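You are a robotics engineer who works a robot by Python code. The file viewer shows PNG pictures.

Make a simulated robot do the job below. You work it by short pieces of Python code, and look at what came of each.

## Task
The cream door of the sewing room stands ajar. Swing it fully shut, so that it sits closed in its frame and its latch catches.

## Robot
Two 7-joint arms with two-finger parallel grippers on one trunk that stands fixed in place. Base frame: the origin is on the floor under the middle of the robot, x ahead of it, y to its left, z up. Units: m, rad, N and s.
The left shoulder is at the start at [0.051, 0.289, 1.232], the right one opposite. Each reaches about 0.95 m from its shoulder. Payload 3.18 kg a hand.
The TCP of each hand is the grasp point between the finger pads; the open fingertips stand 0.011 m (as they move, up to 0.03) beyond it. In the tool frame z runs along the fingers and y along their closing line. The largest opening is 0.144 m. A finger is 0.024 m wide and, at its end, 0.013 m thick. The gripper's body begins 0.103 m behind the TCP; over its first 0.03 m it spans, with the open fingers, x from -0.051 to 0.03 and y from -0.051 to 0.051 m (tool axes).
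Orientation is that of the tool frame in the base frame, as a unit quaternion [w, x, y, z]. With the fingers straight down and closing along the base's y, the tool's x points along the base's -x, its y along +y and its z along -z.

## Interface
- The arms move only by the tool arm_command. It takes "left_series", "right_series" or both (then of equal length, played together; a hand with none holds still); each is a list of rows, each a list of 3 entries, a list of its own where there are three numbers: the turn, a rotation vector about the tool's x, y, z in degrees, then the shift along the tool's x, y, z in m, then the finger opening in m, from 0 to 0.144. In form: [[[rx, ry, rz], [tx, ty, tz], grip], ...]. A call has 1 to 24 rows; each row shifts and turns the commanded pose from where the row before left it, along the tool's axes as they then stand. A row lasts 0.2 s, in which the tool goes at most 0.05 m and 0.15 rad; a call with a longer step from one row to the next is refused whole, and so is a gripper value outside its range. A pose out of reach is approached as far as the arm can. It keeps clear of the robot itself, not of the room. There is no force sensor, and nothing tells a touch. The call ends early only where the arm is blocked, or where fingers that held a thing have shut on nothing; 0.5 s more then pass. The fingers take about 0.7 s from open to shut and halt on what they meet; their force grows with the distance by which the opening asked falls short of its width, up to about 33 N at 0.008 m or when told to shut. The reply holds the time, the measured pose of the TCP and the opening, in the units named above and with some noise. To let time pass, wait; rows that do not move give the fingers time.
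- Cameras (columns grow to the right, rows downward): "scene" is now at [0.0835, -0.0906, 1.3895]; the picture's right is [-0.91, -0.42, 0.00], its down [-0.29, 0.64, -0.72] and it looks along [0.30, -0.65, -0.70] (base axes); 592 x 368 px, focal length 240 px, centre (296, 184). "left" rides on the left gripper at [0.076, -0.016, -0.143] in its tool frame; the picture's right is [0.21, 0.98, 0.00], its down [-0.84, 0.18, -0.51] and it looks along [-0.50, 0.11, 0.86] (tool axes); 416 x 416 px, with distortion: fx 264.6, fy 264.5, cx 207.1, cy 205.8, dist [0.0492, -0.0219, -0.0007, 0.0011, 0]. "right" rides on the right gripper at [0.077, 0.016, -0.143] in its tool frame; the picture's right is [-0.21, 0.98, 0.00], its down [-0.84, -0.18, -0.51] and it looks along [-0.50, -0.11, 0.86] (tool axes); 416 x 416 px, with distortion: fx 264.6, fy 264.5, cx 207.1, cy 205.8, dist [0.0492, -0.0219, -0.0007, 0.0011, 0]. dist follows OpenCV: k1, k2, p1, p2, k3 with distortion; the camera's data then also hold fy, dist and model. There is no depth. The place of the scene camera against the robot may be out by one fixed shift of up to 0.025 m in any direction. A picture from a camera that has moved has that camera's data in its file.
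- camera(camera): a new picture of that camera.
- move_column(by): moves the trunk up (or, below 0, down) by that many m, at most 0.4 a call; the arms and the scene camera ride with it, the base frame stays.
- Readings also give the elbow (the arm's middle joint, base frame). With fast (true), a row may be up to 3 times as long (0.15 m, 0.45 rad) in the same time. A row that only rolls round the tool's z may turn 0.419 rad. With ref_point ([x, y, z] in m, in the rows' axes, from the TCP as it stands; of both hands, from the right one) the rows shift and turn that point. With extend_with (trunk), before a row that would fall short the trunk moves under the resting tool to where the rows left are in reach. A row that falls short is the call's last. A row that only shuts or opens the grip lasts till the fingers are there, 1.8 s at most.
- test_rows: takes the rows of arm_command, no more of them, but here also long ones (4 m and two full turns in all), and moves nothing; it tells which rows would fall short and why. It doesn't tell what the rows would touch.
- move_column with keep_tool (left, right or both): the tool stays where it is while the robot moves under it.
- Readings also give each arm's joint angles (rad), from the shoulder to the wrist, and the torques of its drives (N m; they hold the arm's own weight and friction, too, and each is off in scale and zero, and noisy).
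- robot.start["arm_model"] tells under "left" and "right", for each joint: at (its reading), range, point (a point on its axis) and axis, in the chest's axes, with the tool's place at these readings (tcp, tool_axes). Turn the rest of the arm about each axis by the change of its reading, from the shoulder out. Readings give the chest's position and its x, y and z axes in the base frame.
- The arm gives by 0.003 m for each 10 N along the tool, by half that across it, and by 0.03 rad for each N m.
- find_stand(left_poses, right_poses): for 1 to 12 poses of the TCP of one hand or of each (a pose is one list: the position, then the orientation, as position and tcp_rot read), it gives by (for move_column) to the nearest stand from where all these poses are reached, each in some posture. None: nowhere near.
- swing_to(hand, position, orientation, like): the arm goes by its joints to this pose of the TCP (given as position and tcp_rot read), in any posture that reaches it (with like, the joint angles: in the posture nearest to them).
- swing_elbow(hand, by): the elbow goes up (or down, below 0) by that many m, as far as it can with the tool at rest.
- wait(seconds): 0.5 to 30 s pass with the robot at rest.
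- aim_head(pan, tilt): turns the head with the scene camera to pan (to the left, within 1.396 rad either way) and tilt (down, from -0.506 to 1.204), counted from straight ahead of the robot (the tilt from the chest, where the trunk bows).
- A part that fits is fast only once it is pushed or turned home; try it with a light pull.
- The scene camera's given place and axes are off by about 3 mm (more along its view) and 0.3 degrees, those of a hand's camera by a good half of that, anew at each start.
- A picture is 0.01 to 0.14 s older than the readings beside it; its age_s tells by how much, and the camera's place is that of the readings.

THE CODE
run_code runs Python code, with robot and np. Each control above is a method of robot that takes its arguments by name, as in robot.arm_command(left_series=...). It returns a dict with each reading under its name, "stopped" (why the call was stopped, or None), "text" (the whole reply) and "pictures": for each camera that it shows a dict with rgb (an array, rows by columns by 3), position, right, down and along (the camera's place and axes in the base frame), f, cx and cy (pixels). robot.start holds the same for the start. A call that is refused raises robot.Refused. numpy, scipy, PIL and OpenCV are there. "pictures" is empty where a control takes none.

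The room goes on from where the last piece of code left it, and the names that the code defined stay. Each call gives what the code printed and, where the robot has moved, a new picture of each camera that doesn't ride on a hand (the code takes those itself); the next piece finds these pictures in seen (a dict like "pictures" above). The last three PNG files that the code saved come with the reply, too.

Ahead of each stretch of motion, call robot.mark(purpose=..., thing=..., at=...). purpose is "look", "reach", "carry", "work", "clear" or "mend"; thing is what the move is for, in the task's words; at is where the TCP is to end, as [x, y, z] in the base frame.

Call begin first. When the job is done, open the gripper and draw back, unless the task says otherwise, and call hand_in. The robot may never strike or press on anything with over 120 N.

Request:
begin()

```text
The code runs in /workdir/runs/start0.
time: 0.0
left_position: [0.4183, -0.0132, 1.1363]
left_tcp_rot: [0.0, -0.001, 1.0, 0.0]
left_opening: 0.144
left_joint angles: [1.847, 0.168, -1.431, 1.737, -1.995, 2.107, -2.255]
left_joint torques: [21.81, 1.92, 9.89, -2.72, 0.1, -0.14, -0.04]
left_elbow: [0.4016, 0.3192, 1.3345]
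right_position: [0.352, -0.4596, 1.2037]
right_tcp_rot: [0.0, 0.001, 1.0, 0.0]
right_opening: 0.1435
right_joint angles: [-0.19, 1.805, 0.735, 2.07, -2.035, 2.449, 2.889]
right_joint torques: [6.88, 24.53, 7.25, -5.08, 0.1, -0.1, 0.05]
right_elbow: [0.0968, -0.6402, 1.3326]
trunk travel left (down, up): [-0.312, 0.058]
chest position: [0.0319, -0.0006, 1.2321]
chest axes: [[1.0, 0.0, -0.0058], [0.0, 1.0, 0.0], [0.0058, 0.0, 1.0]]
head pan, tilt: [-1.141, 0.773]
at 0 s; pictures: scene
```

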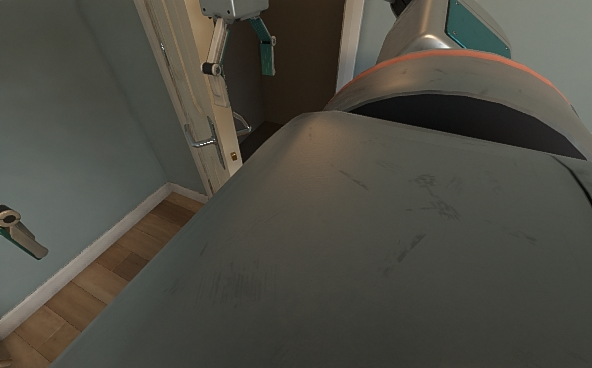

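```python
from PIL import Image
import json
print(robot.start.keys())
print(robot.start['arm_model'])
def save(p,name,s=2):
    im=Image.fromarray(p['rgb']); im=im.resize((im.width*s,im.height*s),Image.LANCZOS); im.save(name)
P0={}
for c in ['scene','left','right']:
    r=robot.camera(camera=c); p=r['pictures'][c]; P0[c]=p
    save(p,c+'.png',2)
    print({k:v for k,v in p.items() if k!='rgb'})
```

```text
dict_keys(['stopped', 'text', 'time', 'left_position', 'left_tcp_rot', 'left_opening', 'left_joint angles', 'left_joint torques', 'left_elbow', 'right_position', 'right_tcp_rot', 'right_opening', 'right_joint angles', 'right_joint torques', 'right_elbow', 'trunk travel left (down, up)', 'chest position', 'chest axes', 'head pan, tilt', 'pictures', 'arm_model'])
{'left': {'at': [1.84691, 0.16755, -1.431, 1.73608, -1.99509, 2.10591, -2.25427], 'range': [[-1.15192, 2.96706], [-0.40143, 2.56563], [-2.56563, 2.56563], [0.03491, 2.51327], [-2.86234, 2.86234], [-2.86234, 2.86234], [-3.00197, 3.00197]], 'point': [[0.02, 0.2156, 0.0], [0.02, 0.2886, 0.0], [0.1236, 0.3068, 0.0294], [0.3691, 0.3187, 0.1035], [0.395, 0.2124, 0.1269], [0.3866, -0.014, 0.1571], [0.3869, -0.014, 0.1021]], 'axis': [[0.0, -1.0, 0.0], [-0.2726, 0.0, 0.9621], [-0.9486, -0.1668, -0.2688], [0.2923, -0.1373, -0.9464], [0.0369, 0.9905, -0.1323], [0.6683, 0.5474, 0.5037], [-0.0056, 0.0003, 1.0]], 'slides': [False, False, False, False, False, False, False], 'tcp': [0.388, -0.014, -0.0939], 'tool_axes': [[-1.0, -0.0006, -0.0056], [-0.0006, 1.0, -0.0003], [0.0056, -0.0003, -1.0]]}, 'right': {'at': [-0.18937, 1.80467, 0.73566, 2.07031, -2.03488, 2.44887, 2.88922], 'range': [[-1.15192, 2.96706], [-0.40143, 2.56563], [-2.56563, 2.56563], [0.03491, 2.51327], [-2.86234, 2.86234], [-2.86234, 2.86234], [-3.00197, 3.00197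]], 'point': [[0.02, -0.2156, 0.0], [0.02, -0.2886, 0.0], [0.0248, -0.3948, 0.0248], [0.0625, -0.6378, 0.0985], [0.1545, -0.5974, 0.1479], [0.3204, -0.4598, 0.2236], [0.3208, -0.4597, 0.1686]], 'axis': [[0.0, -1.0, 0.0], [-0.9821, 0.0, 0.1883], [0.0436, -0.9728, 0.2276], [-0.5232, 0.1718, 0.8347], [0.7261, 0.6025, 0.3312], [0.2207, 0.8383, -0.4986], [0.0057, 0.0004, -1.0]], 'slides': [False, False, False, False, False, False, False], 'tcp': [0.3219, -0.4597, -0.0274], 'tool_axes': [[-1.0, 0.0019, -0.0057], [0.0019, 1.0, 0.0004], [0.0057, 0.0004, -1.0]]}}
{'position': array([ 0.0835, -0.0906,  1.3895]), 'right': array([-0.9089, -0.417 ,  0.    ]), 'down': array([-0.2915,  0.6353, -0.7151]), 'along': array([ 0.2982, -0.65  , -0.699 ]), 'f': 240.4, 'cx': 296.0, 'cy': 184.0, 'age_s': 0.022}
{'position': array([ 0.343 , -0.0315,  1.2788]), 'right': array([-2.098e-01,  9.778e-01, -2.000e-04]), 'down': array([0.8421, 0.1808, 0.5081]), 'along': array([ 0.4969,  0.1064, -0.8613]), 'f': 264.6, 'cx': 207.1, 'cy': 205.8, 'fy': 264.5, 'dist': array([ 0.0492, -0.0219, -0.0007,  0.0011,  0.    ]), 'model': 'radial', 'age_s': 0.018}
{'position': array([ 0.2768, -0.4427,  1.3459]), 'right': array([2.094e-01, 9.778e-01, 7.000e-04]), 'down': array([ 0.8422, -0.1808,  0.5079]), 'along': array([ 0.4968, -0.1057, -0.8615]), 'f': 264.6, 'cx': 207.1, 'cy': 205.8, 'fy': 264.5, 'dist': array([ 0.0492, -0.0219, -0.0007,  0.0011,  0.    ]), 'model': 'radial', 'age_s': 0.014}
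at 0 s; pictures: scene.png, left.png, right.png
```

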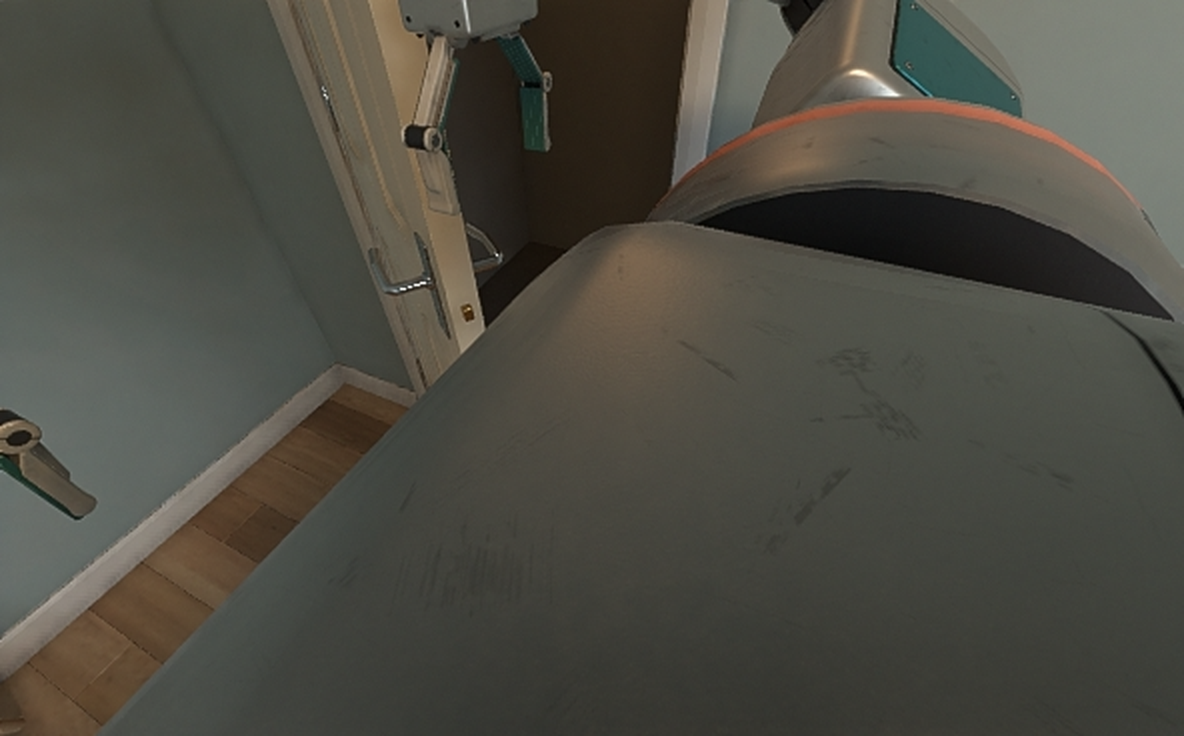

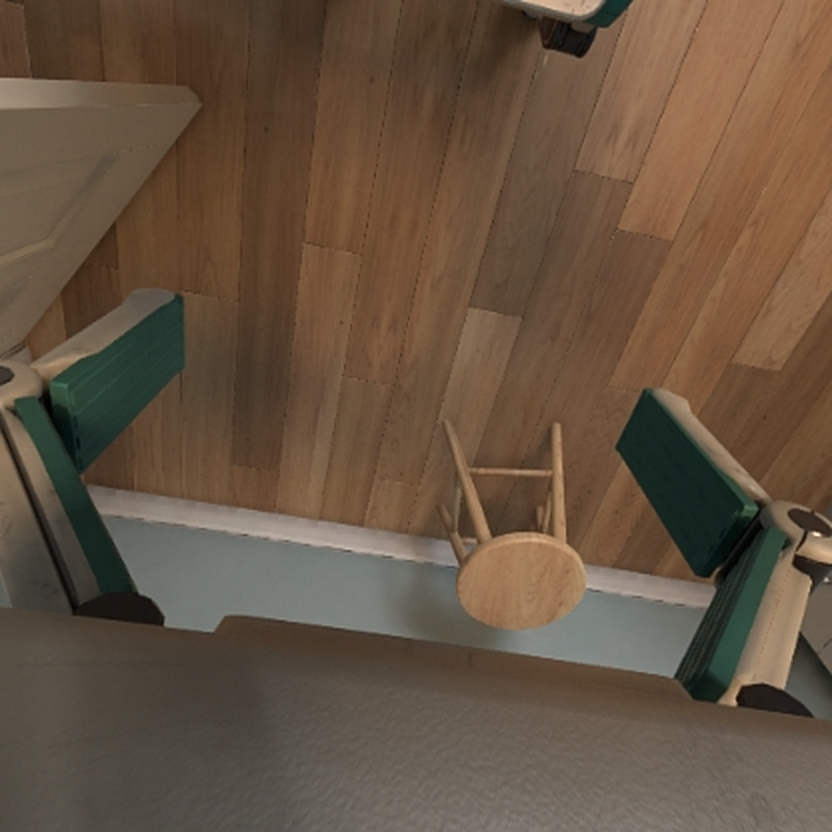

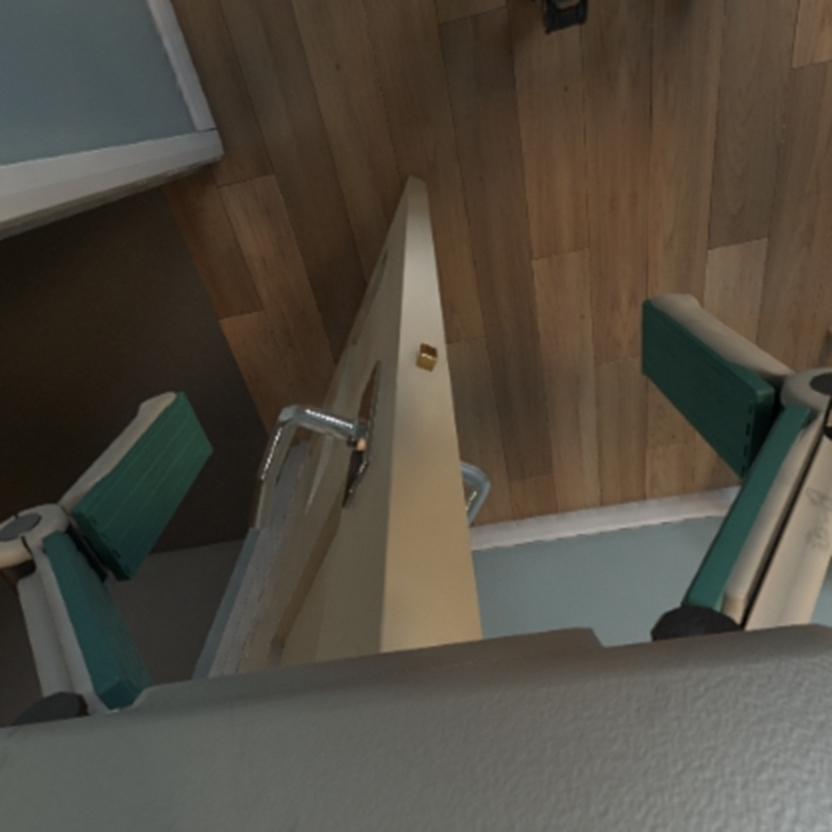

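```python
import cv2
np.set_printoptions(precision=4,suppress=True)
def ray(p,u,v):
    if 'dist' in p:
        K=np.array([[p['f'],0,p['cx']],[0,p['fy'],p['cy']],[0,0,1]])
        x,y=cv2.undistortPoints(np.array([[[u,v]]],float),K,np.array(p['dist']))[0,0]
    else:
        x,y=(u-p['cx'])/p['f'],(v-p['cy'])/p['f']
    d=x*np.array(p['right'])+y*np.array(p['down'])+np.array(p['along'])
    return np.array(p['position']),d/np.linalg.norm(d)
def onz(p,u,v,z=0):
    o,d=ray(p,u,v); return o+d*(z-o[2])/d[2]
def tri(*rs):
    A=np.zeros((3,3));b=np.zeros(3)
    for o,d in rs:
        M=np.eye(3)-np.outer(d,d);A+=M;b+=M@o
    X=np.linalg.solve(A,b)
    return X,[np.linalg.norm(np.cross(X-o,d)) for o,d in rs]
def proj(p,X):
    v=np.array(X)-p['position']; c=np.array([v@p['right'],v@p['down'],v@p['along']])
    if 'dist' in p:
        K=np.array([[p['f'],0,p['cx']],[0,p['fy'],p['cy']],[0,0,1]])
        return cv2.projectPoints(c.reshape(1,3),np.zeros(3),np.zeros(3),K,np.array(p['dist']))[0].ravel()
    return np.array([p['cx']+p['f']*c[0]/c[2],p['cy']+p['f']*c[1]/c[2]])
def crop(p,box,name,s=6,g=1.0):
    im=Image.fromarray((255*(p['rgb']/255.)**g).astype(np.uint8)).crop(box); im=im.resize((im.width*s,im.height*s),Image.BICUBIC); im.save(name)
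R,L,S=P0['right'],P0['left'],P0['scene']
for n,uv in dict(d1=(410,177),d2=(426,182),jamb=(222,155),jamb2=(215,130),sk=(168,0),thr1=(163,187),thr2=(265,430),far1=(472,528),far2=(735,488)).items():
    print(n,onz(R,uv[0]/2,uv[1]/2))
for n,uv in dict(d1=(190,86),d2=(202,103),db=(25,342),far=(100,487),far2=(700,582)).items():
    print('L',n,onz(L,uv[0]/2,uv[1]/2))
for n,uv in dict(corner=(345,384),a=(412,407),b=(10,675)).items():
    print('S',n,onz(S,uv[0]/2,uv[1]/2))
print('latch',tri(ray(R,427/2,357/2),ray(S,467/2,313/2)))
crop(R,(60,40,280,340),'a.png',4,0.8)
crop(S,(120,0,380,220),'b.png',5,0.8)
```

```text
d1 [ 0.4321 -0.4851  0.    ]
d2 [ 0.4503 -0.4509  0.    ]
jamb [ 0.3004 -0.8932  0.    ]
jamb2 [ 0.2509 -0.8886  0.    ]
sk [ 0.0208 -0.8886  0.    ]
thr1 [ 0.3356 -1.0538  0.    ]
thr2 [ 1.0217 -1.0596  0.    ]
far1 [ 1.541  -0.5126  0.    ]
far2 [1.542  0.3273 0.    ]
L d1 [ 0.4266 -0.4798  0.    ]
L d2 [ 0.4513 -0.4561  0.    ]
L db [ 1.0883 -0.8918  0.    ]
L far [ 1.5391 -0.7462  0.    ]
L far2 [1.5348 1.2157 0.    ]
S corner [ 1.5357 -0.8877  0.    ]
S a [ 1.212  -0.9025  0.    ]
S b [1.5411 0.2225 0.    ]
latch (array([ 0.4289, -0.4655,  1.0129]), [np.float64(0.0009068845022613828), np.float64(0.0009068845022614884)])
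at 0 s; pictures: a.png, b.png
```

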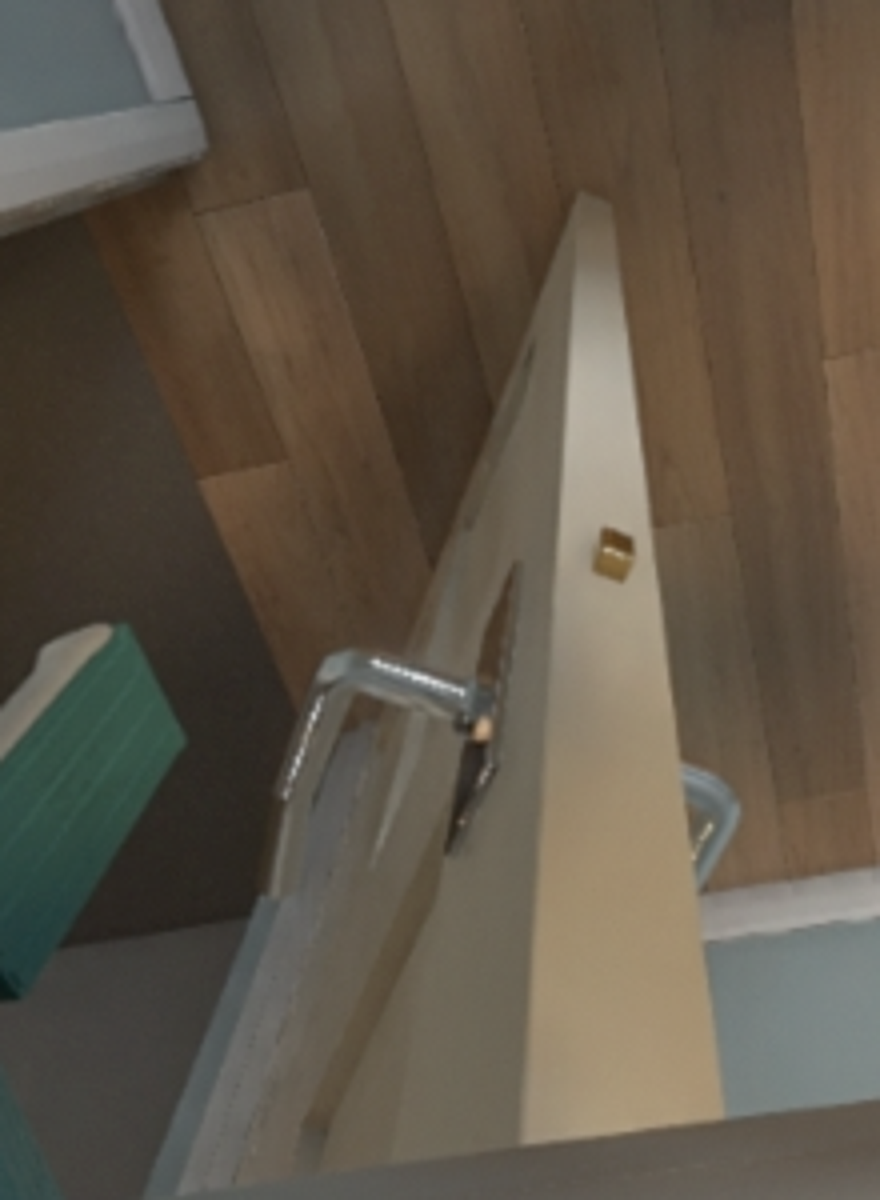

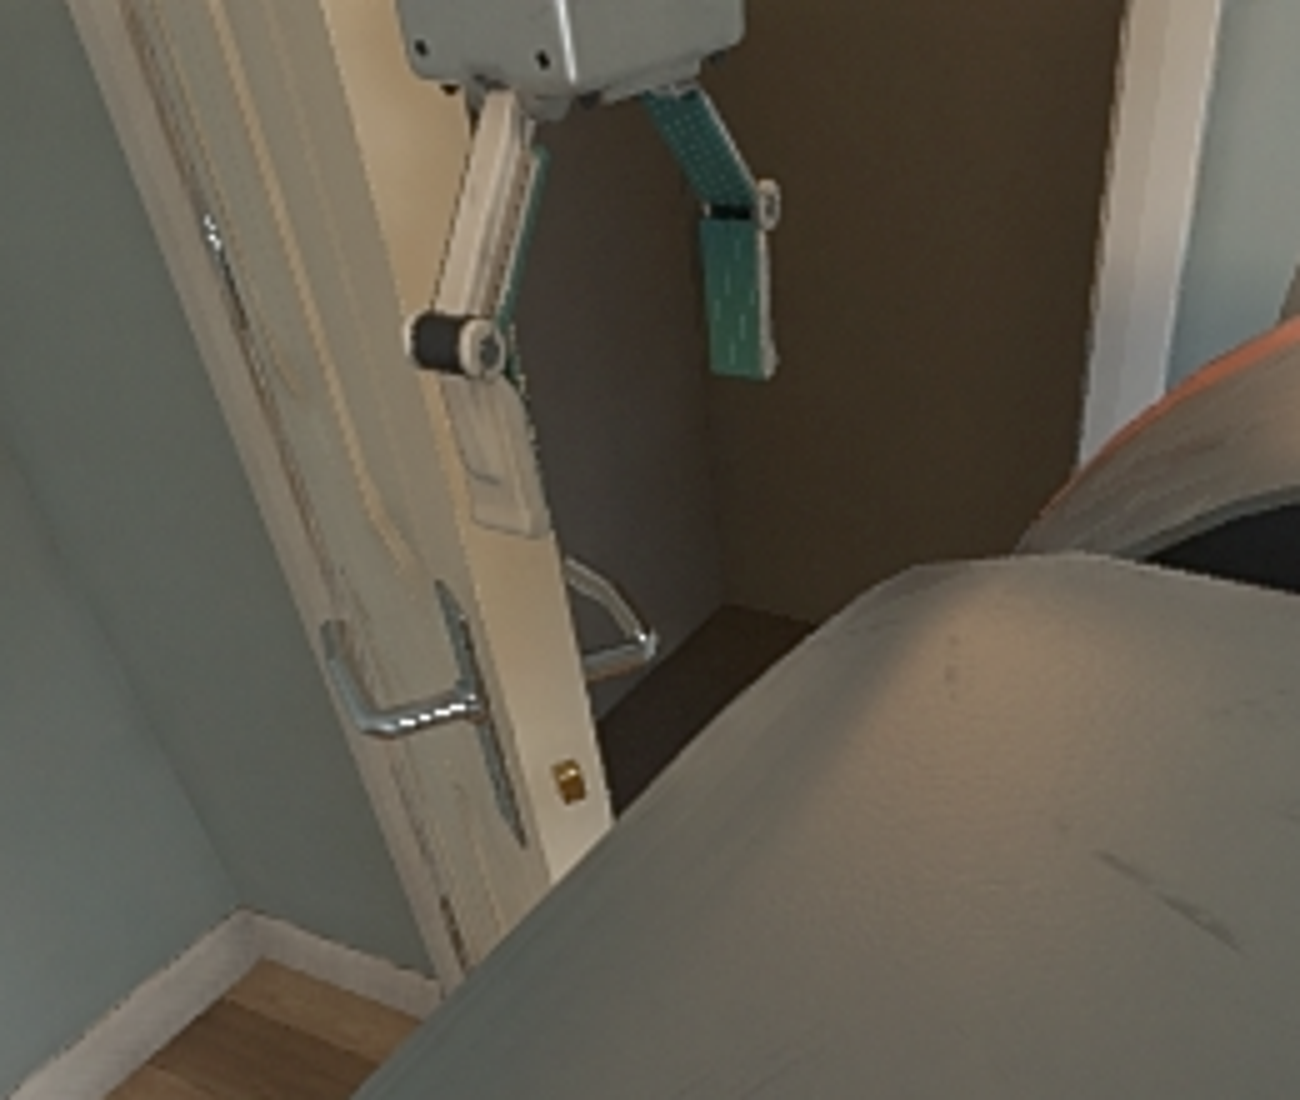

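```python
robot.mark(purpose="look",thing="cream door",at=[0.352,-0.4596,1.2037])
r=robot.aim_head(pan=-0.85,tilt=0.35)
print(r['text'])
S1=robot.camera(camera='scene')['pictures']['scene']
crop(S1,(0,0,592,368),'a.png',3,0.8)
```

```text
time: 1.3
left_position: [0.4183, -0.0132, 1.1362]
left_tcp_rot: [0.0, -0.001, 1.0, 0.0]
left_opening: 0.144
left_joint angles: [1.847, 0.168, -1.431, 1.737, -1.995, 2.107, -2.255]
left_joint torques: [21.43, 1.56, 10.51, -2.58, 0.03, -0.07, -0.05]
left_elbow: [0.4016, 0.3192, 1.3345]
right_position: [0.352, -0.4596, 1.2036]
right_tcp_rot: [0.0, 0.001, 1.0, 0.0]
right_opening: 0.1435
right_joint angles: [-0.19, 1.805, 0.735, 2.07, -2.035, 2.449, 2.889]
right_joint torques: [6.88, 24.63, 7.44, -5.0, 0.11, -0.07, 0.05]
right_elbow: [0.0934, -0.6394, 1.3311]
trunk travel left (down, up): [-0.312, 0.058]
chest position: [0.0319, -0.0006, 1.2321]
chest axes: [[1.0, 0.0, -0.0058], [0.0, 1.0, 0.0], [0.0058, 0.0, 1.0]]
head pan, tilt: [-0.85, 0.351]
at 1 s; pictures: scene, a.png
```

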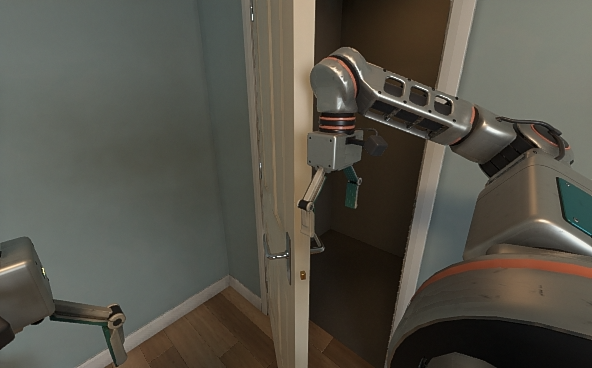

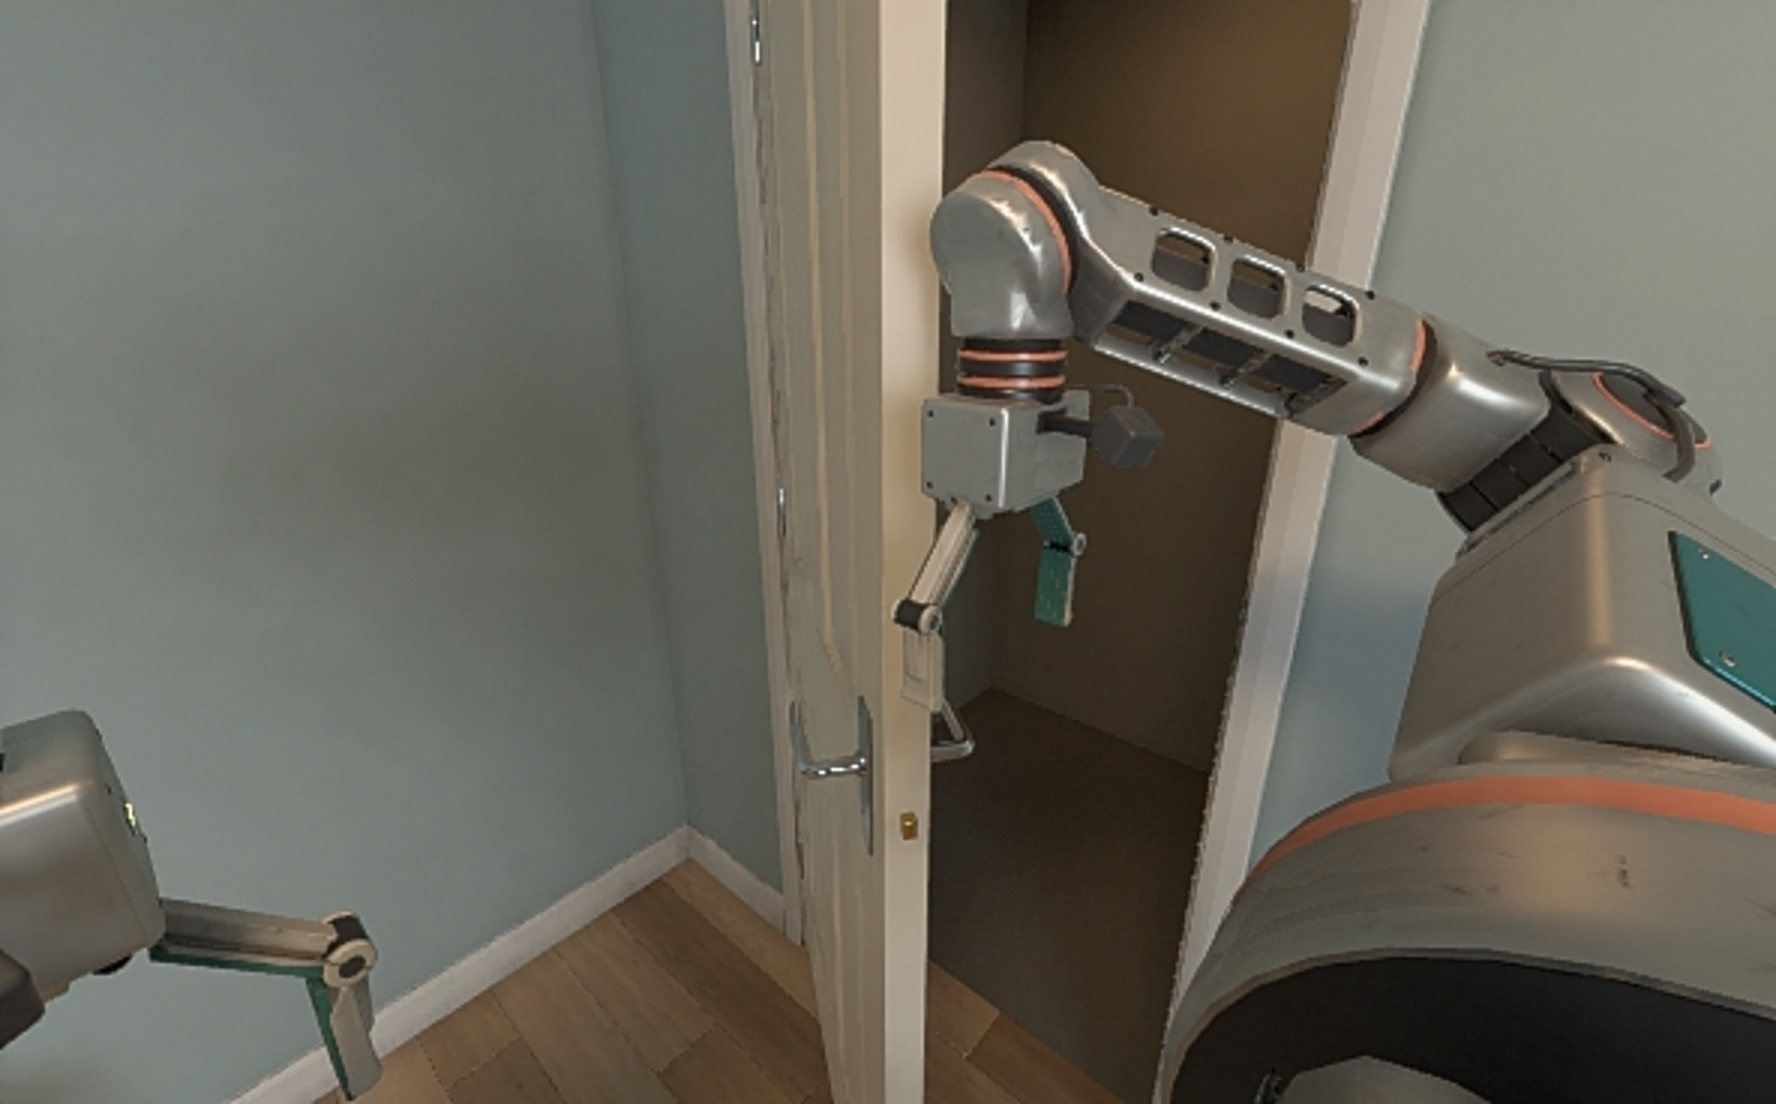

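```python
print({k:v for k,v in S1.items() if k!='rgb'})
for n,uv in dict(hb=(803,945),corner=(689,856),arch=(785,932)).items():
    print(n,onz(S1,uv[0]/3,uv[1]/3))
def ony(p,u,v,y):
    o,d=ray(p,u,v); return o+d*(y-o[1])/d[1]
for uv in [(757,40),(781,510),(801,860)]:
    print('hinge',ony(S1,(uv[0]+.5)/3-.5,(uv[1]+.5)/3-.5,-0.90))
for uv in [(1355,10),(1277,440),(1200,850),(1430,10),(1340,440),(1255,850)]:
    print('jamb',ony(S1,(uv[0]+.5)/3-.5,(uv[1]+.5)/3-.5,-0.89))
print('latch',tri(ray(R,427/2,357/2),ray(S,467/2,313/2),ray(S1,909/3,826/3)))
print('handle elbow far',tri(ray(R,60+335/4,40+668/4),ray(S,120+648/5,645/5),ray(S1,968/3,748/3)))
print('handle elbow near',tri(ray(R,60+728/4,40+795/4),ray(S,120+372/5,725/5),ray(S1,806/3,771/3)))
# vertical edges of the door
def vedge(*obs):
    A=[];b=[]
    for p,u,v in obs:
        o,d=ray(p,u,v); n=np.array([-d[1],d[0]]);n/=np.linalg.norm(n);A.append(n);b.append(n@o[:2])
    A=np.array(A);b=np.array(b);x=np.linalg.lstsq(A,b,rcond=None)[0];return x,A@x-b
print('room-side edge',vedge((R,60+720/4,40+1100/4),(R,60+655/4,40+530/4),(S1,880/3,100/3),(S1,885/3,1000/3),(L,5,108/2),(L,50,106/2)))
print('far-side edge',vedge((R,60+523/4,40+1130/4),(R,60+555/4,40+560/4),(S1,944/3,100/3),(S1,925/3,1000/3),(L,5,79/2),(L,50,82/2)))
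crop(L,(0,20,140,200),'a.png',6,0.8)
crop(S1,(230,180,350,340),'b.png',7,0.8)
```

```text
{'position': array([ 0.1188, -0.0876,  1.4361]), 'right': array([-0.7518, -0.6594,  0.    ]), 'down': array([-0.2262,  0.2578, -0.9393]), 'along': array([ 0.6194, -0.7062, -0.343 ]), 'f': 240.4, 'cx': 296.0, 'cy': 184.0, 'age_s': 0.036}
hb [ 1.1011 -0.9074  0.    ]
corner [ 1.5404 -0.8953  0.    ]
arch [ 1.1601 -0.9037  0.    ]
hinge [ 1.0886 -0.9     1.7796]
hinge [ 1.0912 -0.9     1.0617]
hinge [ 1.0868 -0.9     0.2666]
jamb [ 0.3027 -0.89    1.6564]
jamb [ 0.3012 -0.89    1.2934]
jamb [ 0.3021 -0.89    0.7739]
jamb [ 0.2487 -0.89    1.6456]
jamb [ 0.2467 -0.89    1.3005]
jamb [ 0.243  -0.89    0.8096]
latch (array([ 0.4281, -0.4655,  1.0137]), [np.float64(0.0005089068845414252), np.float64(0.001428508783053457), np.float64(0.0009605846879085924)])
handle elbow far (array([ 0.4408, -0.5662,  1.033 ]), [np.float64(0.0003530627877582547), np.float64(0.0019295393578161037), np.float64(0.0018739667666752978)])
handle elbow near (array([ 0.5256, -0.4417,  1.0339]), [np.float64(0.0023847954206822515), np.float64(0.0019457857365214556), np.float64(0.000473861282891462)])
room-side edge (array([ 0.4483, -0.4542]), array([ 0.0002, -0.0024,  0.0012,  0.0032, -0.0012, -0.0021]))
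far-side edge (array([ 0.4266, -0.4874]), array([-0.0016, -0.001 ,  0.0017,  0.0034, -0.002 , -0.0013]))
at 1 s; pictures: a.png, b.png
```

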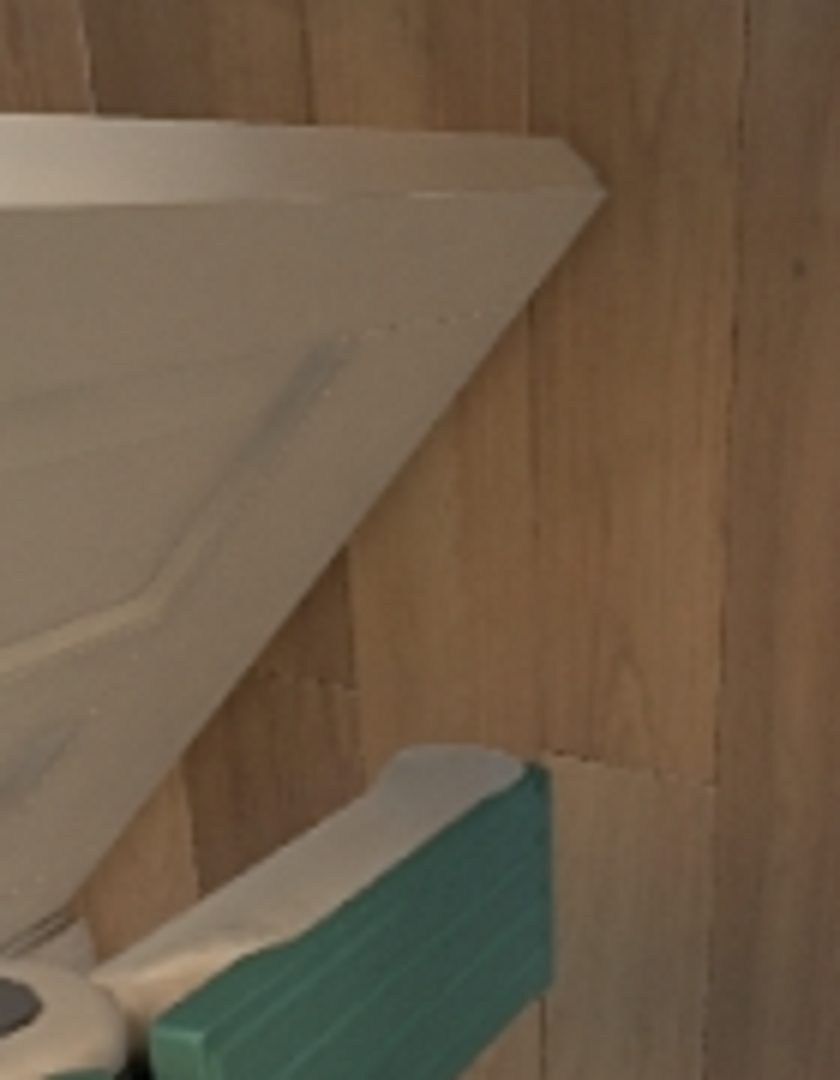

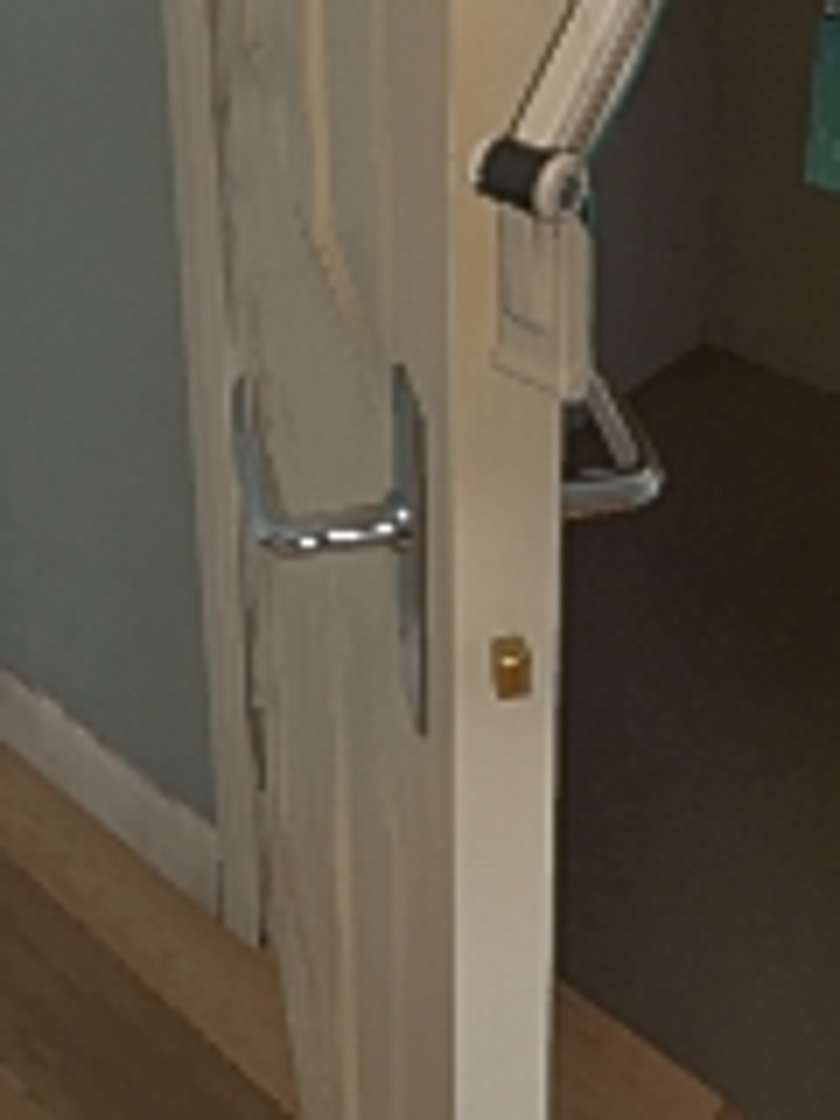

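```python
from scipy.spatial.transform import Rotation as Ro, Slerp
from scipy.optimize import least_squares
M=robot.start['arm_model']['right']
at=np.array(M['at']);rng=np.array(M['range']);PT=np.array(M['point']);AX=np.array(M['axis']);AX/=np.linalg.norm(AX,axis=1)[:,None]
Cp=np.array(r['chest position']);CA=np.array(r['chest axes']).T
def fk(q):
    Rm=np.eye(3);t=np.zeros(3);pts=[]
    for i in range(7):
        pts.append(Rm@PT[i]+t)
        Ri=Ro.from_rotvec(AX[i]*(q[i]-at[i])).as_matrix()
        t=t+Rm@(PT[i]-Ri@PT[i]);Rm=Rm@Ri
    p=Rm@np.array(M['tcp'])+t
    return Cp+CA@p, CA@Rm@np.array(M['tool_axes']).T, (Cp+np.array(pts)@CA.T)
def q2R(q): return Ro.from_quat([q[1],q[2],q[3],q[0]]).as_matrix()
def R2q(Rm):
    q=Ro.from_matrix(Rm).as_quat();return [q[3],q[0],q[1],q[2]]
q0=np.array(r['right_joint angles'])
print(fk(q0))
def ik(p,Rm,qi,ez=None,w=0.003):
    def f(q):
        a,b,pts=fk(q)
        e=[a-p,0.3*Ro.from_matrix(b@Rm.T).as_rotvec(),w*(q-qi)]
        if ez is not None: e.append([0.1*(pts[3][2]-ez)])
        return np.concatenate(e)
    s=least_squares(f,np.clip(qi,rng[:,0]+1e-3,rng[:,1]-1e-3),bounds=(rng[:,0],rng[:,1]))
    return s.x,np.linalg.norm(s.fun[:6])
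H=np.array([1.088,-0.897]);th0=np.arctan2(-0.4542-H[1],H[0]-0.4483);W=np.linalg.norm(np.array([0.4483,-0.4542])-H)
print(np.degrees(th0),W)
def doorpt(th,s,off,z):
    u=np.array([-np.cos(th),np.sin(th)]);n=np.array([np.sin(th),np.cos(th)])
    return np.r_[H+s*u+off*n,z]
def ddist(X,th):
    u=np.array([-np.cos(th),np.sin(th)]);n=np.array([np.sin(th),np.cos(th)])
    v=np.atleast_2d(X)[:,:2]-H;s=v@u;o=v@n
    return np.hypot(np.maximum(s-W,0),np.maximum(np.maximum(o,-0.04-o),0))
def seg(a,b): return np.linspace(a,b,15)
def clear(q,th):
    p,Rm,pts=fk(q)
    return np.array([ddist(seg(pts[1],pts[3]),th).min(),ddist(np.r_[seg(pts[3],pts[4]),seg(pts[4],pts[5])],th).min(),ddist(seg(pts[5],p-0.103*Rm[:,2]),th).min(),ddist(p+Rm@[0.077,0.016,-0.143],th).min(),ddist(p,th).min()])
Rdown=np.diag([-1.,1,-1])
def ori(yaw,pitch,roll=0):
    return Ro.from_euler('z',yaw,degrees=True).as_matrix()@Ro.from_euler('x',-(90-pitch),degrees=True).as_matrix()@Rdown@Ro.from_euler('z',roll,degrees=True).as_matrix()
print(ori(0,30))
for yaw,pitch in [(0,20),(15,20),(15,40),(0,45)]:
    for ez in [None,1.25,1.15,1.05,0.98]:
        q,e=ik(doorpt(th0,0.715,0.04,1.2),ori(yaw,pitch),q0,ez)
        print(yaw,pitch,ez,q.round(2),round(e,4),fk(q)[2][3],clear(q,th0))
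```

```text
(array([ 0.3536, -0.4604,  1.2026]), array([[-1.    ,  0.0021, -0.0014],
       [ 0.0021,  1.    ,  0.0001],
       [ 0.0014,  0.0001, -1.    ]]), array([[ 0.0519, -0.2162,  1.232 ],
       [ 0.0519, -0.2892,  1.232 ],
       [ 0.0569, -0.3954,  1.2568],
       [ 0.0951, -0.6384,  1.3303],
       [ 0.1874, -0.598 ,  1.3791],
       [ 0.3539, -0.4604,  1.4536],
       [ 0.3539, -0.4603,  1.3986]]))
34.69096160018036 0.7780025257028413
[[-1.     0.     0.   ]
 [ 0.     0.5   -0.866]
 [ 0.    -0.866 -0.5  ]]
0 20 None [-0.77  2.57  0.71  1.9  -2.86  2.68  2.9 ] 0.0335 [ 0.2913 -0.4703  1.4401] [0.1352 0.0865 0.0943 0.1136 0.0197]
0 20 1.25 [-0.78  2.57  0.71  1.9  -2.86  2.68  2.9 ] 0.0335 [ 0.292  -0.4703  1.4394] [0.1346 0.0859 0.0946 0.1136 0.0201]
0 20 1.15 [-0.78  2.57  0.71  1.9  -2.86  2.68  2.9 ] 0.0335 [ 0.2924 -0.4703  1.439 ] [0.1342 0.0855 0.0948 0.1135 0.0203]
0 20 1.05 [-0.78  2.57  0.72  1.9  -2.86  2.68  2.9 ] 0.0335 [ 0.2927 -0.4702  1.4386] [0.1339 0.0852 0.0951 0.1135 0.0204]
0 20 0.98 [-0.78  2.57  0.72  1.89 -2.86  2.68  2.9 ] 0.0336 [ 0.293  -0.4702  1.4383] [0.1336 0.085  0.0952 0.1135 0.0206]
15 20 None [-0.73  2.57  0.69  2.06 -2.86  2.51  2.98] 0.0059 [ 0.281  -0.4708  1.4511] [0.1455 0.1063 0.0991 0.1143 0.0368]
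15 20 1.25 [-0.73  2.57  0.69  2.06 -2.86  2.51  2.98] 0.006 [ 0.2817 -0.4708  1.4503] [0.1447 0.1056 0.0995 0.1142 0.0373]
15 20 1.15 [-0.73  2.57  0.69  2.05 -2.86  2.51  2.98] 0.0061 [ 0.2821 -0.4707  1.4499] [0.1444 0.1053 0.0997 0.1142 0.0375]
15 20 1.05 [-0.73  2.57  0.69  2.05 -2.86  2.51  2.98] 0.0064 [ 0.2825 -0.4707  1.4496] [0.144  0.105  0.1    0.1142 0.0377]
15 20 0.98 [-0.73  2.57  0.69  2.05 -2.86  2.51  2.98] 0.0065 [ 0.2827 -0.4707  1.4493] [0.1437 0.1047 0.1001 0.1141 0.0379]
15 40 None [-0.64  2.45  0.75  1.97 -2.47  2.24  3.  ] 0.0 [ 0.2472 -0.505   1.4528] [0.1792 0.0971 0.091  0.0978 0.04  ]
15 40 1.25 [-0.83  2.33  1.02  1.97 -2.86  2.61  2.7 ] 0.0012 [ 0.2641 -0.5342  1.4005] [0.1682 0.08   0.0907 0.0972 0.0399]
15 40 1.15 [-0.84  2.33  1.02  1.97 -2.86  2.6   2.7 ] 0.002 [ 0.264  -0.5347  1.3998] [0.1684 0.0798 0.0905 0.0968 0.0398]
15 40 1.05 [-0.84  2.33  1.02  1.97 -2.86  2.6   2.7 ] 0.0028 [ 0.2639 -0.5353  1.3992] [0.1686 0.0795 0.0903 0.0964 0.0398]
15 40 0.98 [-0.84  2.33  1.02  1.97 -2.86  2.6   2.7 ] 0.0034 [ 0.2639 -0.5356  1.3987] [0.1688 0.0793 0.0902 0.0961 0.0397]
0 45 None [-0.71  2.5   0.79  1.77 -2.41  2.38  3.  ] 0.0 [ 0.2686 -0.4907  1.4462] [0.157  0.0734 0.0999 0.1095 0.04  ]
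0 45 1.25 [-0.88  2.4   1.04  1.77 -2.86  2.78  2.68] 0.0012 [ 0.283  -0.5165  1.4005] [0.1456 0.0569 0.0996 0.109  0.0399]
0 45 1.15 [-0.88  2.39  1.04  1.77 -2.86  2.78  2.68] 0.002 [ 0.283  -0.517   1.3999] [0.1457 0.0566 0.0995 0.1087 0.0399]
0 45 1.05 [-0.88  2.39  1.04  1.77 -2.86  2.78  2.68] 0.0028 [ 0.283  -0.5174  1.3992] [0.1457 0.0563 0.0993 0.1083 0.0399]
0 45 0.98 [-0.88  2.39  1.04  1.77 -2.86  2.78  2.68] 0.0034 [ 0.283  -0.5177  1.3988] [0.1458 0.0561 0.0992 0.1081 0.0399]
at 1 s; pictures: none, as the robot has not moved
```

```python
import itertools
body=np.array([[x,y,z] for x in np.linspace(-0.051,0.03,5) for y in np.linspace(-.051,.051,5) for z in np.linspace(-0.103,-0.17,4)])
def bclear(p,Rm,th): return ddist(p+body@Rm.T,th).min()
TIP=0.028
def pose(th,s,off,z,Rm): return doorpt(th,s,off,z)-TIP*Rm[:,2]
for z in [1.15,1.2]:
  for yaw,pitch in [(10,40),(10,50),(20,30),(20,40),(20,50),(30,30),(30,40)]:
    for roll in [-30]:
        Rm=ori(yaw,pitch,roll);p=pose(th0,0.728,0.008,z,Rm)
        out=[]
        for ez in [None,1.2]:
            q,e=ik(p,Rm,q0,ez)
            print(z,yaw,pitch,roll,ez,q.round(2),round(e,4),fk(q)[2][3].round(2),clear(q,th0).round(3),bclear(p,Rm,th0).round(3))
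print('end')
for yaw,pitch in [(0,10),(0,25),(15,10),(15,25),(20,35)]:
    Rm=ori(yaw,pitch,-30);p=pose(0,0.728,0.0,1.16,Rm)
    q,e=ik(p,Rm,np.array([-0.64,2.35,0.75,1.97,-2.47,2.24,2.5]))
    print(yaw,pitch,q.round(2),round(e,4),fk(q)[2][3].round(2))
```

```text
1.15 10 40 -30 None [-0.62  2.49  0.66  2.05 -2.36  2.18  2.68] 0.0 [ 0.25 -0.5   1.46] [0.178 0.108 0.082 0.092 0.023] 0.052
1.15 10 40 -30 1.2 [-0.85  2.32  0.98  2.05 -2.86  2.67  2.3 ] 0.0016 [ 0.27 -0.54  1.39] [0.167 0.084 0.082 0.091 0.023] 0.052
1.15 10 50 -30 None [-0.59  2.38  0.71  2.   -2.26  2.14  2.59] 0.0 [ 0.23 -0.53  1.45] [0.202 0.092 0.068 0.07  0.021] 0.035
1.15 10 50 -30 1.2 [-0.93  2.21  1.16  2.   -2.86  2.71  2.16] 0.0015 [ 0.25 -0.56  1.36] [0.19  0.073 0.068 0.069 0.021] 0.035
1.15 20 30 -30 None [-0.6   2.53  0.59  2.23 -2.54  2.17  2.75] 0.0 [ 0.25 -0.48  1.47] [0.176 0.129 0.085 0.107 0.022] 0.059
1.15 20 30 -30 1.2 [-0.75  2.39  0.8   2.22 -2.86  2.51  2.47] 0.0017 [ 0.26 -0.52  1.42] [0.168 0.108 0.085 0.106 0.022] 0.059
1.15 20 40 -30 None [-0.56  2.41  0.65  2.17 -2.42  2.11  2.64] 0.0 [ 0.23 -0.52  1.46] [0.203 0.122 0.073 0.088 0.02 ] 0.044
1.15 20 40 -30 1.2 [-0.82  2.24  0.99  2.17 -2.86  2.56  2.27] 0.0016 [ 0.24 -0.56  1.39] [0.195 0.1   0.073 0.087 0.02 ] 0.044
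1.15 20 50 -30 None [-0.54  2.31  0.7   2.1  -2.3   2.06  2.52] 0.0 [ 0.21 -0.55  1.44] [0.227 0.105 0.06  0.067 0.018] 0.03
1.15 20 50 -30 1.2 [-0.94  2.13  1.21  2.1  -2.86  2.63  2.09] 0.0015 [ 0.23 -0.58  1.35] [0.213 0.086 0.059 0.067 0.018] 0.03
1.15 30 30 -30 None [-0.54  2.43  0.57  2.35 -2.64  2.1   2.71] 0.0 [ 0.22 -0.51  1.46] [0.204 0.143 0.077 0.105 0.018] 0.051
1.15 30 30 -30 1.2 [-0.67  2.3   0.74  2.35 -2.86  2.35  2.48] 0.0021 [ 0.23 -0.55  1.42] [0.202 0.129 0.077 0.104 0.018] 0.051
1.15 30 40 -30 None [-0.49  2.31  0.63  2.28 -2.49  2.03  2.57] 0.0 [ 0.2  -0.54  1.45] [0.234 0.136 0.065 0.086 0.017] 0.035
1.15 30 40 -30 1.2 [-0.79  2.14  1.    2.28 -2.86  2.44  2.22] 0.0018 [ 0.22 -0.58  1.37] [0.227 0.118 0.064 0.085 0.017] 0.035
1.2 10 40 -30 None [-0.51  2.51  0.65  2.   -2.31  2.22  2.56] 0.0 [ 0.23 -0.49  1.48] [0.2   0.12  0.082 0.092 0.023] 0.052
1.2 10 40 -30 1.2 [-0.75  2.35  0.98  2.   -2.86  2.74  2.15] 0.0018 [ 0.25 -0.53  1.42] [0.18  0.095 0.081 0.091 0.023] 0.052
1.2 10 50 -30 None [-0.5   2.42  0.7   1.93 -2.22  2.19  2.47] 0.0 [ 0.21 -0.52  1.47] [0.217 0.1   0.068 0.07  0.021] 0.035
1.2 10 50 -30 1.2 [-0.81  2.25  1.14  1.94 -2.86  2.79  2.02] 0.0018 [ 0.24 -0.56  1.39] [0.196 0.079 0.068 0.069 0.021] 0.035
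1.2 20 30 -30 None [-0.49  2.54  0.6   2.19 -2.47  2.18  2.63] 0.0 [ 0.22 -0.48  1.49] [0.205 0.147 0.085 0.107 0.022] 0.059
1.2 20 30 -30 1.2 [-0.66  2.38  0.84  2.19 -2.86  2.58  2.3 ] 0.0018 [ 0.24 -0.52  1.44] [0.188 0.12  0.084 0.106 0.022] 0.059
1.2 20 40 -30 None [-0.46  2.43  0.66  2.12 -2.36  2.14  2.51] 0.0 [ 0.2  -0.51  1.48] [0.225 0.132 0.073 0.088 0.02 ] 0.044
1.2 20 40 -30 1.2 [-0.73  2.25  1.02  2.12 -2.86  2.64  2.12] 0.0018 [ 0.23 -0.55  1.41] [0.205 0.108 0.072 0.087 0.02 ] 0.044
1.2 20 50 -30 None [-0.44  2.34  0.7   2.03 -2.25  2.11  2.4 ] 0.0 [ 0.19 -0.54  1.46] [0.241 0.111 0.06  0.067 0.018] 0.03
1.2 20 50 -30 1.2 [-0.82  2.16  1.2   2.04 -2.86  2.71  1.95] 0.0017 [ 0.23 -0.57  1.38] [0.217 0.091 0.059 0.067 0.018] 0.03
1.2 30 30 -30 None [-0.42  2.43  0.59  2.31 -2.55  2.1   2.58] 0.0 [ 0.19 -0.51  1.48] [0.234 0.159 0.077 0.105 0.018] 0.051
1.2 30 30 -30 1.2 [-0.6   2.27  0.83  2.31 -2.86  2.44  2.29] 0.0021 [ 0.21 -0.55  1.43] [0.222 0.139 0.076 0.104 0.018] 0.051
1.2 30 40 -30 None [-0.39  2.33  0.65  2.23 -2.41  2.06  2.44] 0.0 [ 0.18 -0.54  1.47] [0.254 0.145 0.065 0.086 0.017] 0.035
1.2 30 40 -30 1.2 [-0.71  2.15  1.06  2.23 -2.86  2.54  2.05] 0.0019 [ 0.21 -0.58  1.39] [0.235 0.123 0.064 0.085 0.017] 0.035
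end
0 10 [-0.25  2.33 -0.55  1.91 -2.86  1.6   3.  ] 0.0035 [ 0.14 -0.56  1.46]
0 25 [ 0.09  2.18 -0.54  1.85 -2.69  1.55  2.62] 0.0001 [ 0.06 -0.6   1.43]
15 10 [-0.01  2.37 -0.72  1.98 -2.86  1.27  3.  ] 0.0418 [ 0.08 -0.56  1.48]
15 25 [ 0.27  2.29 -0.8   1.97 -2.72  1.16  2.75] 0.0002 [ 0.02 -0.58  1.45]
20 35 [ 0.42  2.28 -0.82  1.88 -2.38  1.01  2.4 ] 0.0002 [-0.02 -0.58  1.44]
at 1 s; pictures: none, as the robot has not moved
```

```python
def rows_from(p,Rm,poses,grips):
    rows=[]
    for (p2,R2),g in zip(poses,grips):
        rows.append([np.degrees(Ro.from_matrix(Rm.T@R2).as_rotvec()).tolist(),(Rm.T@(p2-p)).tolist(),float(g)])
        p,Rm=p2,R2
    return rows
def ease(n,a=0.25):
    t=(np.arange(n)+0.5)/n;v=np.minimum(1,np.minimum(t,1-t)/a);return np.cumsum(v)/v.sum()
pS=np.array(r['right_position']);RS=q2R(r['right_tcp_rot'])
Z=1.17;SS=0.725
RA=ori(20,40,-28);pA=pose(th0,SS,0.03,Z,RA)
c1=pS+[0.01,0.075,0];c2=pA+[-0.03,0.065,0]
sl=Slerp([0,1],Ro.from_matrix([RS,RA]))
reach=[((1-t)**3*pS+3*t*(1-t)**2*c1+3*t*t*(1-t)*c2+t**3*pA,sl(min(t,1)).as_matrix()) for t in ease(12)]
gr=[0.11,0.07,0.035]+[0]*9
q=q0
for p,Rm in reach:
    q,e=ik(p,Rm,q);print(p,q.round(2),round(e,4),clear(q,th0).round(3),bclear(p,Rm,th0).round(3),ddist(p+TIP*Rm[:,2],th0))
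RB=ori(0,28,-28)
sl2=Slerp([0,1],Ro.from_matrix([RA,RB]))
thA=th0+0.03/SS;thB=np.radians(2.5)
push=[]
for t in ease(12):
    th=thA+(thB-thA)*t;Rm=sl2(np.clip((t-0.1)/0.9,0,1)).as_matrix();p=pose(th,SS,0,Z,Rm);push.append((p,Rm))
    q,e=ik(p,Rm,q);print(p,q.round(2),round(e,4),clear(q,min(th,th0)).round(3),bclear(p,Rm,min(th,th0)).round(3))
rows=rows_from(pS,RS,reach+push,gr+[0]*12)
print(robot.test_rows(right_series=rows)['text'])
print(max(np.linalg.norm(x[0]) for x in rows[:12]),max(np.linalg.norm(x[1]) for x in rows[:12]))
```

```text
[ 0.3527 -0.4555  1.2036] [-0.2   1.82  0.75  2.08 -2.02  2.44  2.9 ] 0.0 [0.345 0.081 0.08  0.158 0.079] 0.023 [0.0793]
[ 0.3558 -0.444   1.2034] [-0.24  1.88  0.78  2.11 -1.99  2.39  2.93] 0.0 [0.338 0.091 0.086 0.161 0.082] 0.016 [0.0811]
[ 0.3645 -0.4276  1.2024] [-0.32  1.97  0.82  2.13 -1.96  2.33  2.96] 0.0 [0.323 0.105 0.093 0.164 0.084] 0.021 [0.0817]
[ 0.3796 -0.4124  1.2007] [-0.39  2.08  0.85  2.14 -1.96  2.28  2.96] 0.0 [0.298 0.12  0.097 0.166 0.08 ] 0.031 [0.0762]
[ 0.3983 -0.4022  1.1984] [-0.44  2.19  0.86  2.13 -1.98  2.24  2.95] 0.0 [0.269 0.128 0.102 0.162 0.072] 0.051 [0.065]
[ 0.4193 -0.3971  1.1958] [-0.49  2.28  0.85  2.11 -2.01  2.21  2.91] 0.0 [0.243 0.13  0.107 0.154 0.064] 0.061 [0.0528]
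[ 0.441  -0.3972  1.1932] [-0.52  2.36  0.83  2.09 -2.06  2.18  2.86] 0.0 [0.221 0.13  0.111 0.145 0.057] 0.062 [0.043]
[ 0.462  -0.4025  1.1909] [-0.54  2.43  0.79  2.07 -2.12  2.15  2.8 ] 0.0 [0.207 0.13  0.112 0.134 0.053] 0.064 [0.0394]
[ 0.4808 -0.4133  1.1892] [-0.54  2.47  0.74  2.07 -2.19  2.11  2.75] 0.0 [0.198 0.129 0.108 0.12  0.052] 0.066 [0.0402]
[ 0.4937 -0.4263  1.1882] [-0.54  2.5   0.69  2.08 -2.26  2.07  2.71] 0.0 [0.196 0.128 0.101 0.106 0.049] 0.066 [0.0365]
[ 0.4999 -0.436   1.188 ] [-0.54  2.5   0.65  2.1  -2.3   2.05  2.68] 0.0 [0.196 0.128 0.095 0.096 0.044] 0.065 [0.0319]
[ 0.5016 -0.4395  1.188 ] [-0.53  2.5   0.64  2.1  -2.31  2.05  2.68] 0.0 [0.197 0.128 0.093 0.093 0.042] 0.064 [0.03]
[ 0.4973 -0.4464  1.188 ] [-0.52  2.48  0.63  2.12 -2.32  2.04  2.67] 0.0 [0.203 0.128 0.085 0.09  0.034] 0.056
[ 0.4832 -0.4662  1.188 ] [-0.46  2.43  0.58  2.17 -2.35  2.04  2.66] 0.0 [0.221 0.129 0.065 0.086 0.012] 0.034
[ 0.4617 -0.4997  1.1877] [-0.37  2.36  0.48  2.22 -2.4   2.05  2.63] 0.0 [0.225 0.133 0.07  0.088 0.014] 0.04
[ 0.4387 -0.5413  1.1871] [-0.26  2.3   0.34  2.26 -2.46  2.06  2.61] 0.0 [0.234 0.142 0.078 0.093 0.016] 0.048
[ 0.4186 -0.5845  1.1865] [-0.14  2.25  0.18  2.28 -2.53  2.05  2.57] 0.0 [0.249 0.153 0.085 0.098 0.018] 0.056
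[ 0.4015 -0.629   1.1859] [-0.02  2.21  0.    2.27 -2.59  2.02  2.54] 0.0 [0.27  0.168 0.093 0.105 0.02 ] 0.063
[ 0.3875 -0.6747  1.1853] [ 0.09  2.19 -0.16  2.23 -2.64  1.96  2.52] 0.0 [0.291 0.184 0.1   0.112 0.021] 0.07
[ 0.3767 -0.7213  1.1847] [ 0.16  2.18 -0.3   2.17 -2.68  1.9   2.51] 0.0 [0.311 0.201 0.106 0.12  0.023] 0.076
[ 0.369  -0.7687  1.1841] [ 0.2   2.16 -0.4   2.08 -2.71  1.83  2.49] 0.0 [0.333 0.218 0.111 0.128 0.024] 0.081
[ 0.3652 -0.8086  1.1836] [ 0.21  2.14 -0.45  1.99 -2.73  1.78  2.48] 0.0 [0.353 0.231 0.114 0.135 0.024] 0.085
[ 0.3639 -0.8326  1.1833] [ 0.21  2.12 -0.47  1.92 -2.74  1.75  2.47] 0.0 [0.365 0.239 0.115 0.139 0.025] 0.087
[ 0.3637 -0.8407  1.1831] [ 0.21  2.11 -0.48  1.9  -2.74  1.74  2.47] 0.0 [0.369 0.241 0.116 0.14  0.025] 0.088
every row is in reach
7.588581549110259 0.021877868909926396
at 1 s; pictures: scene
```

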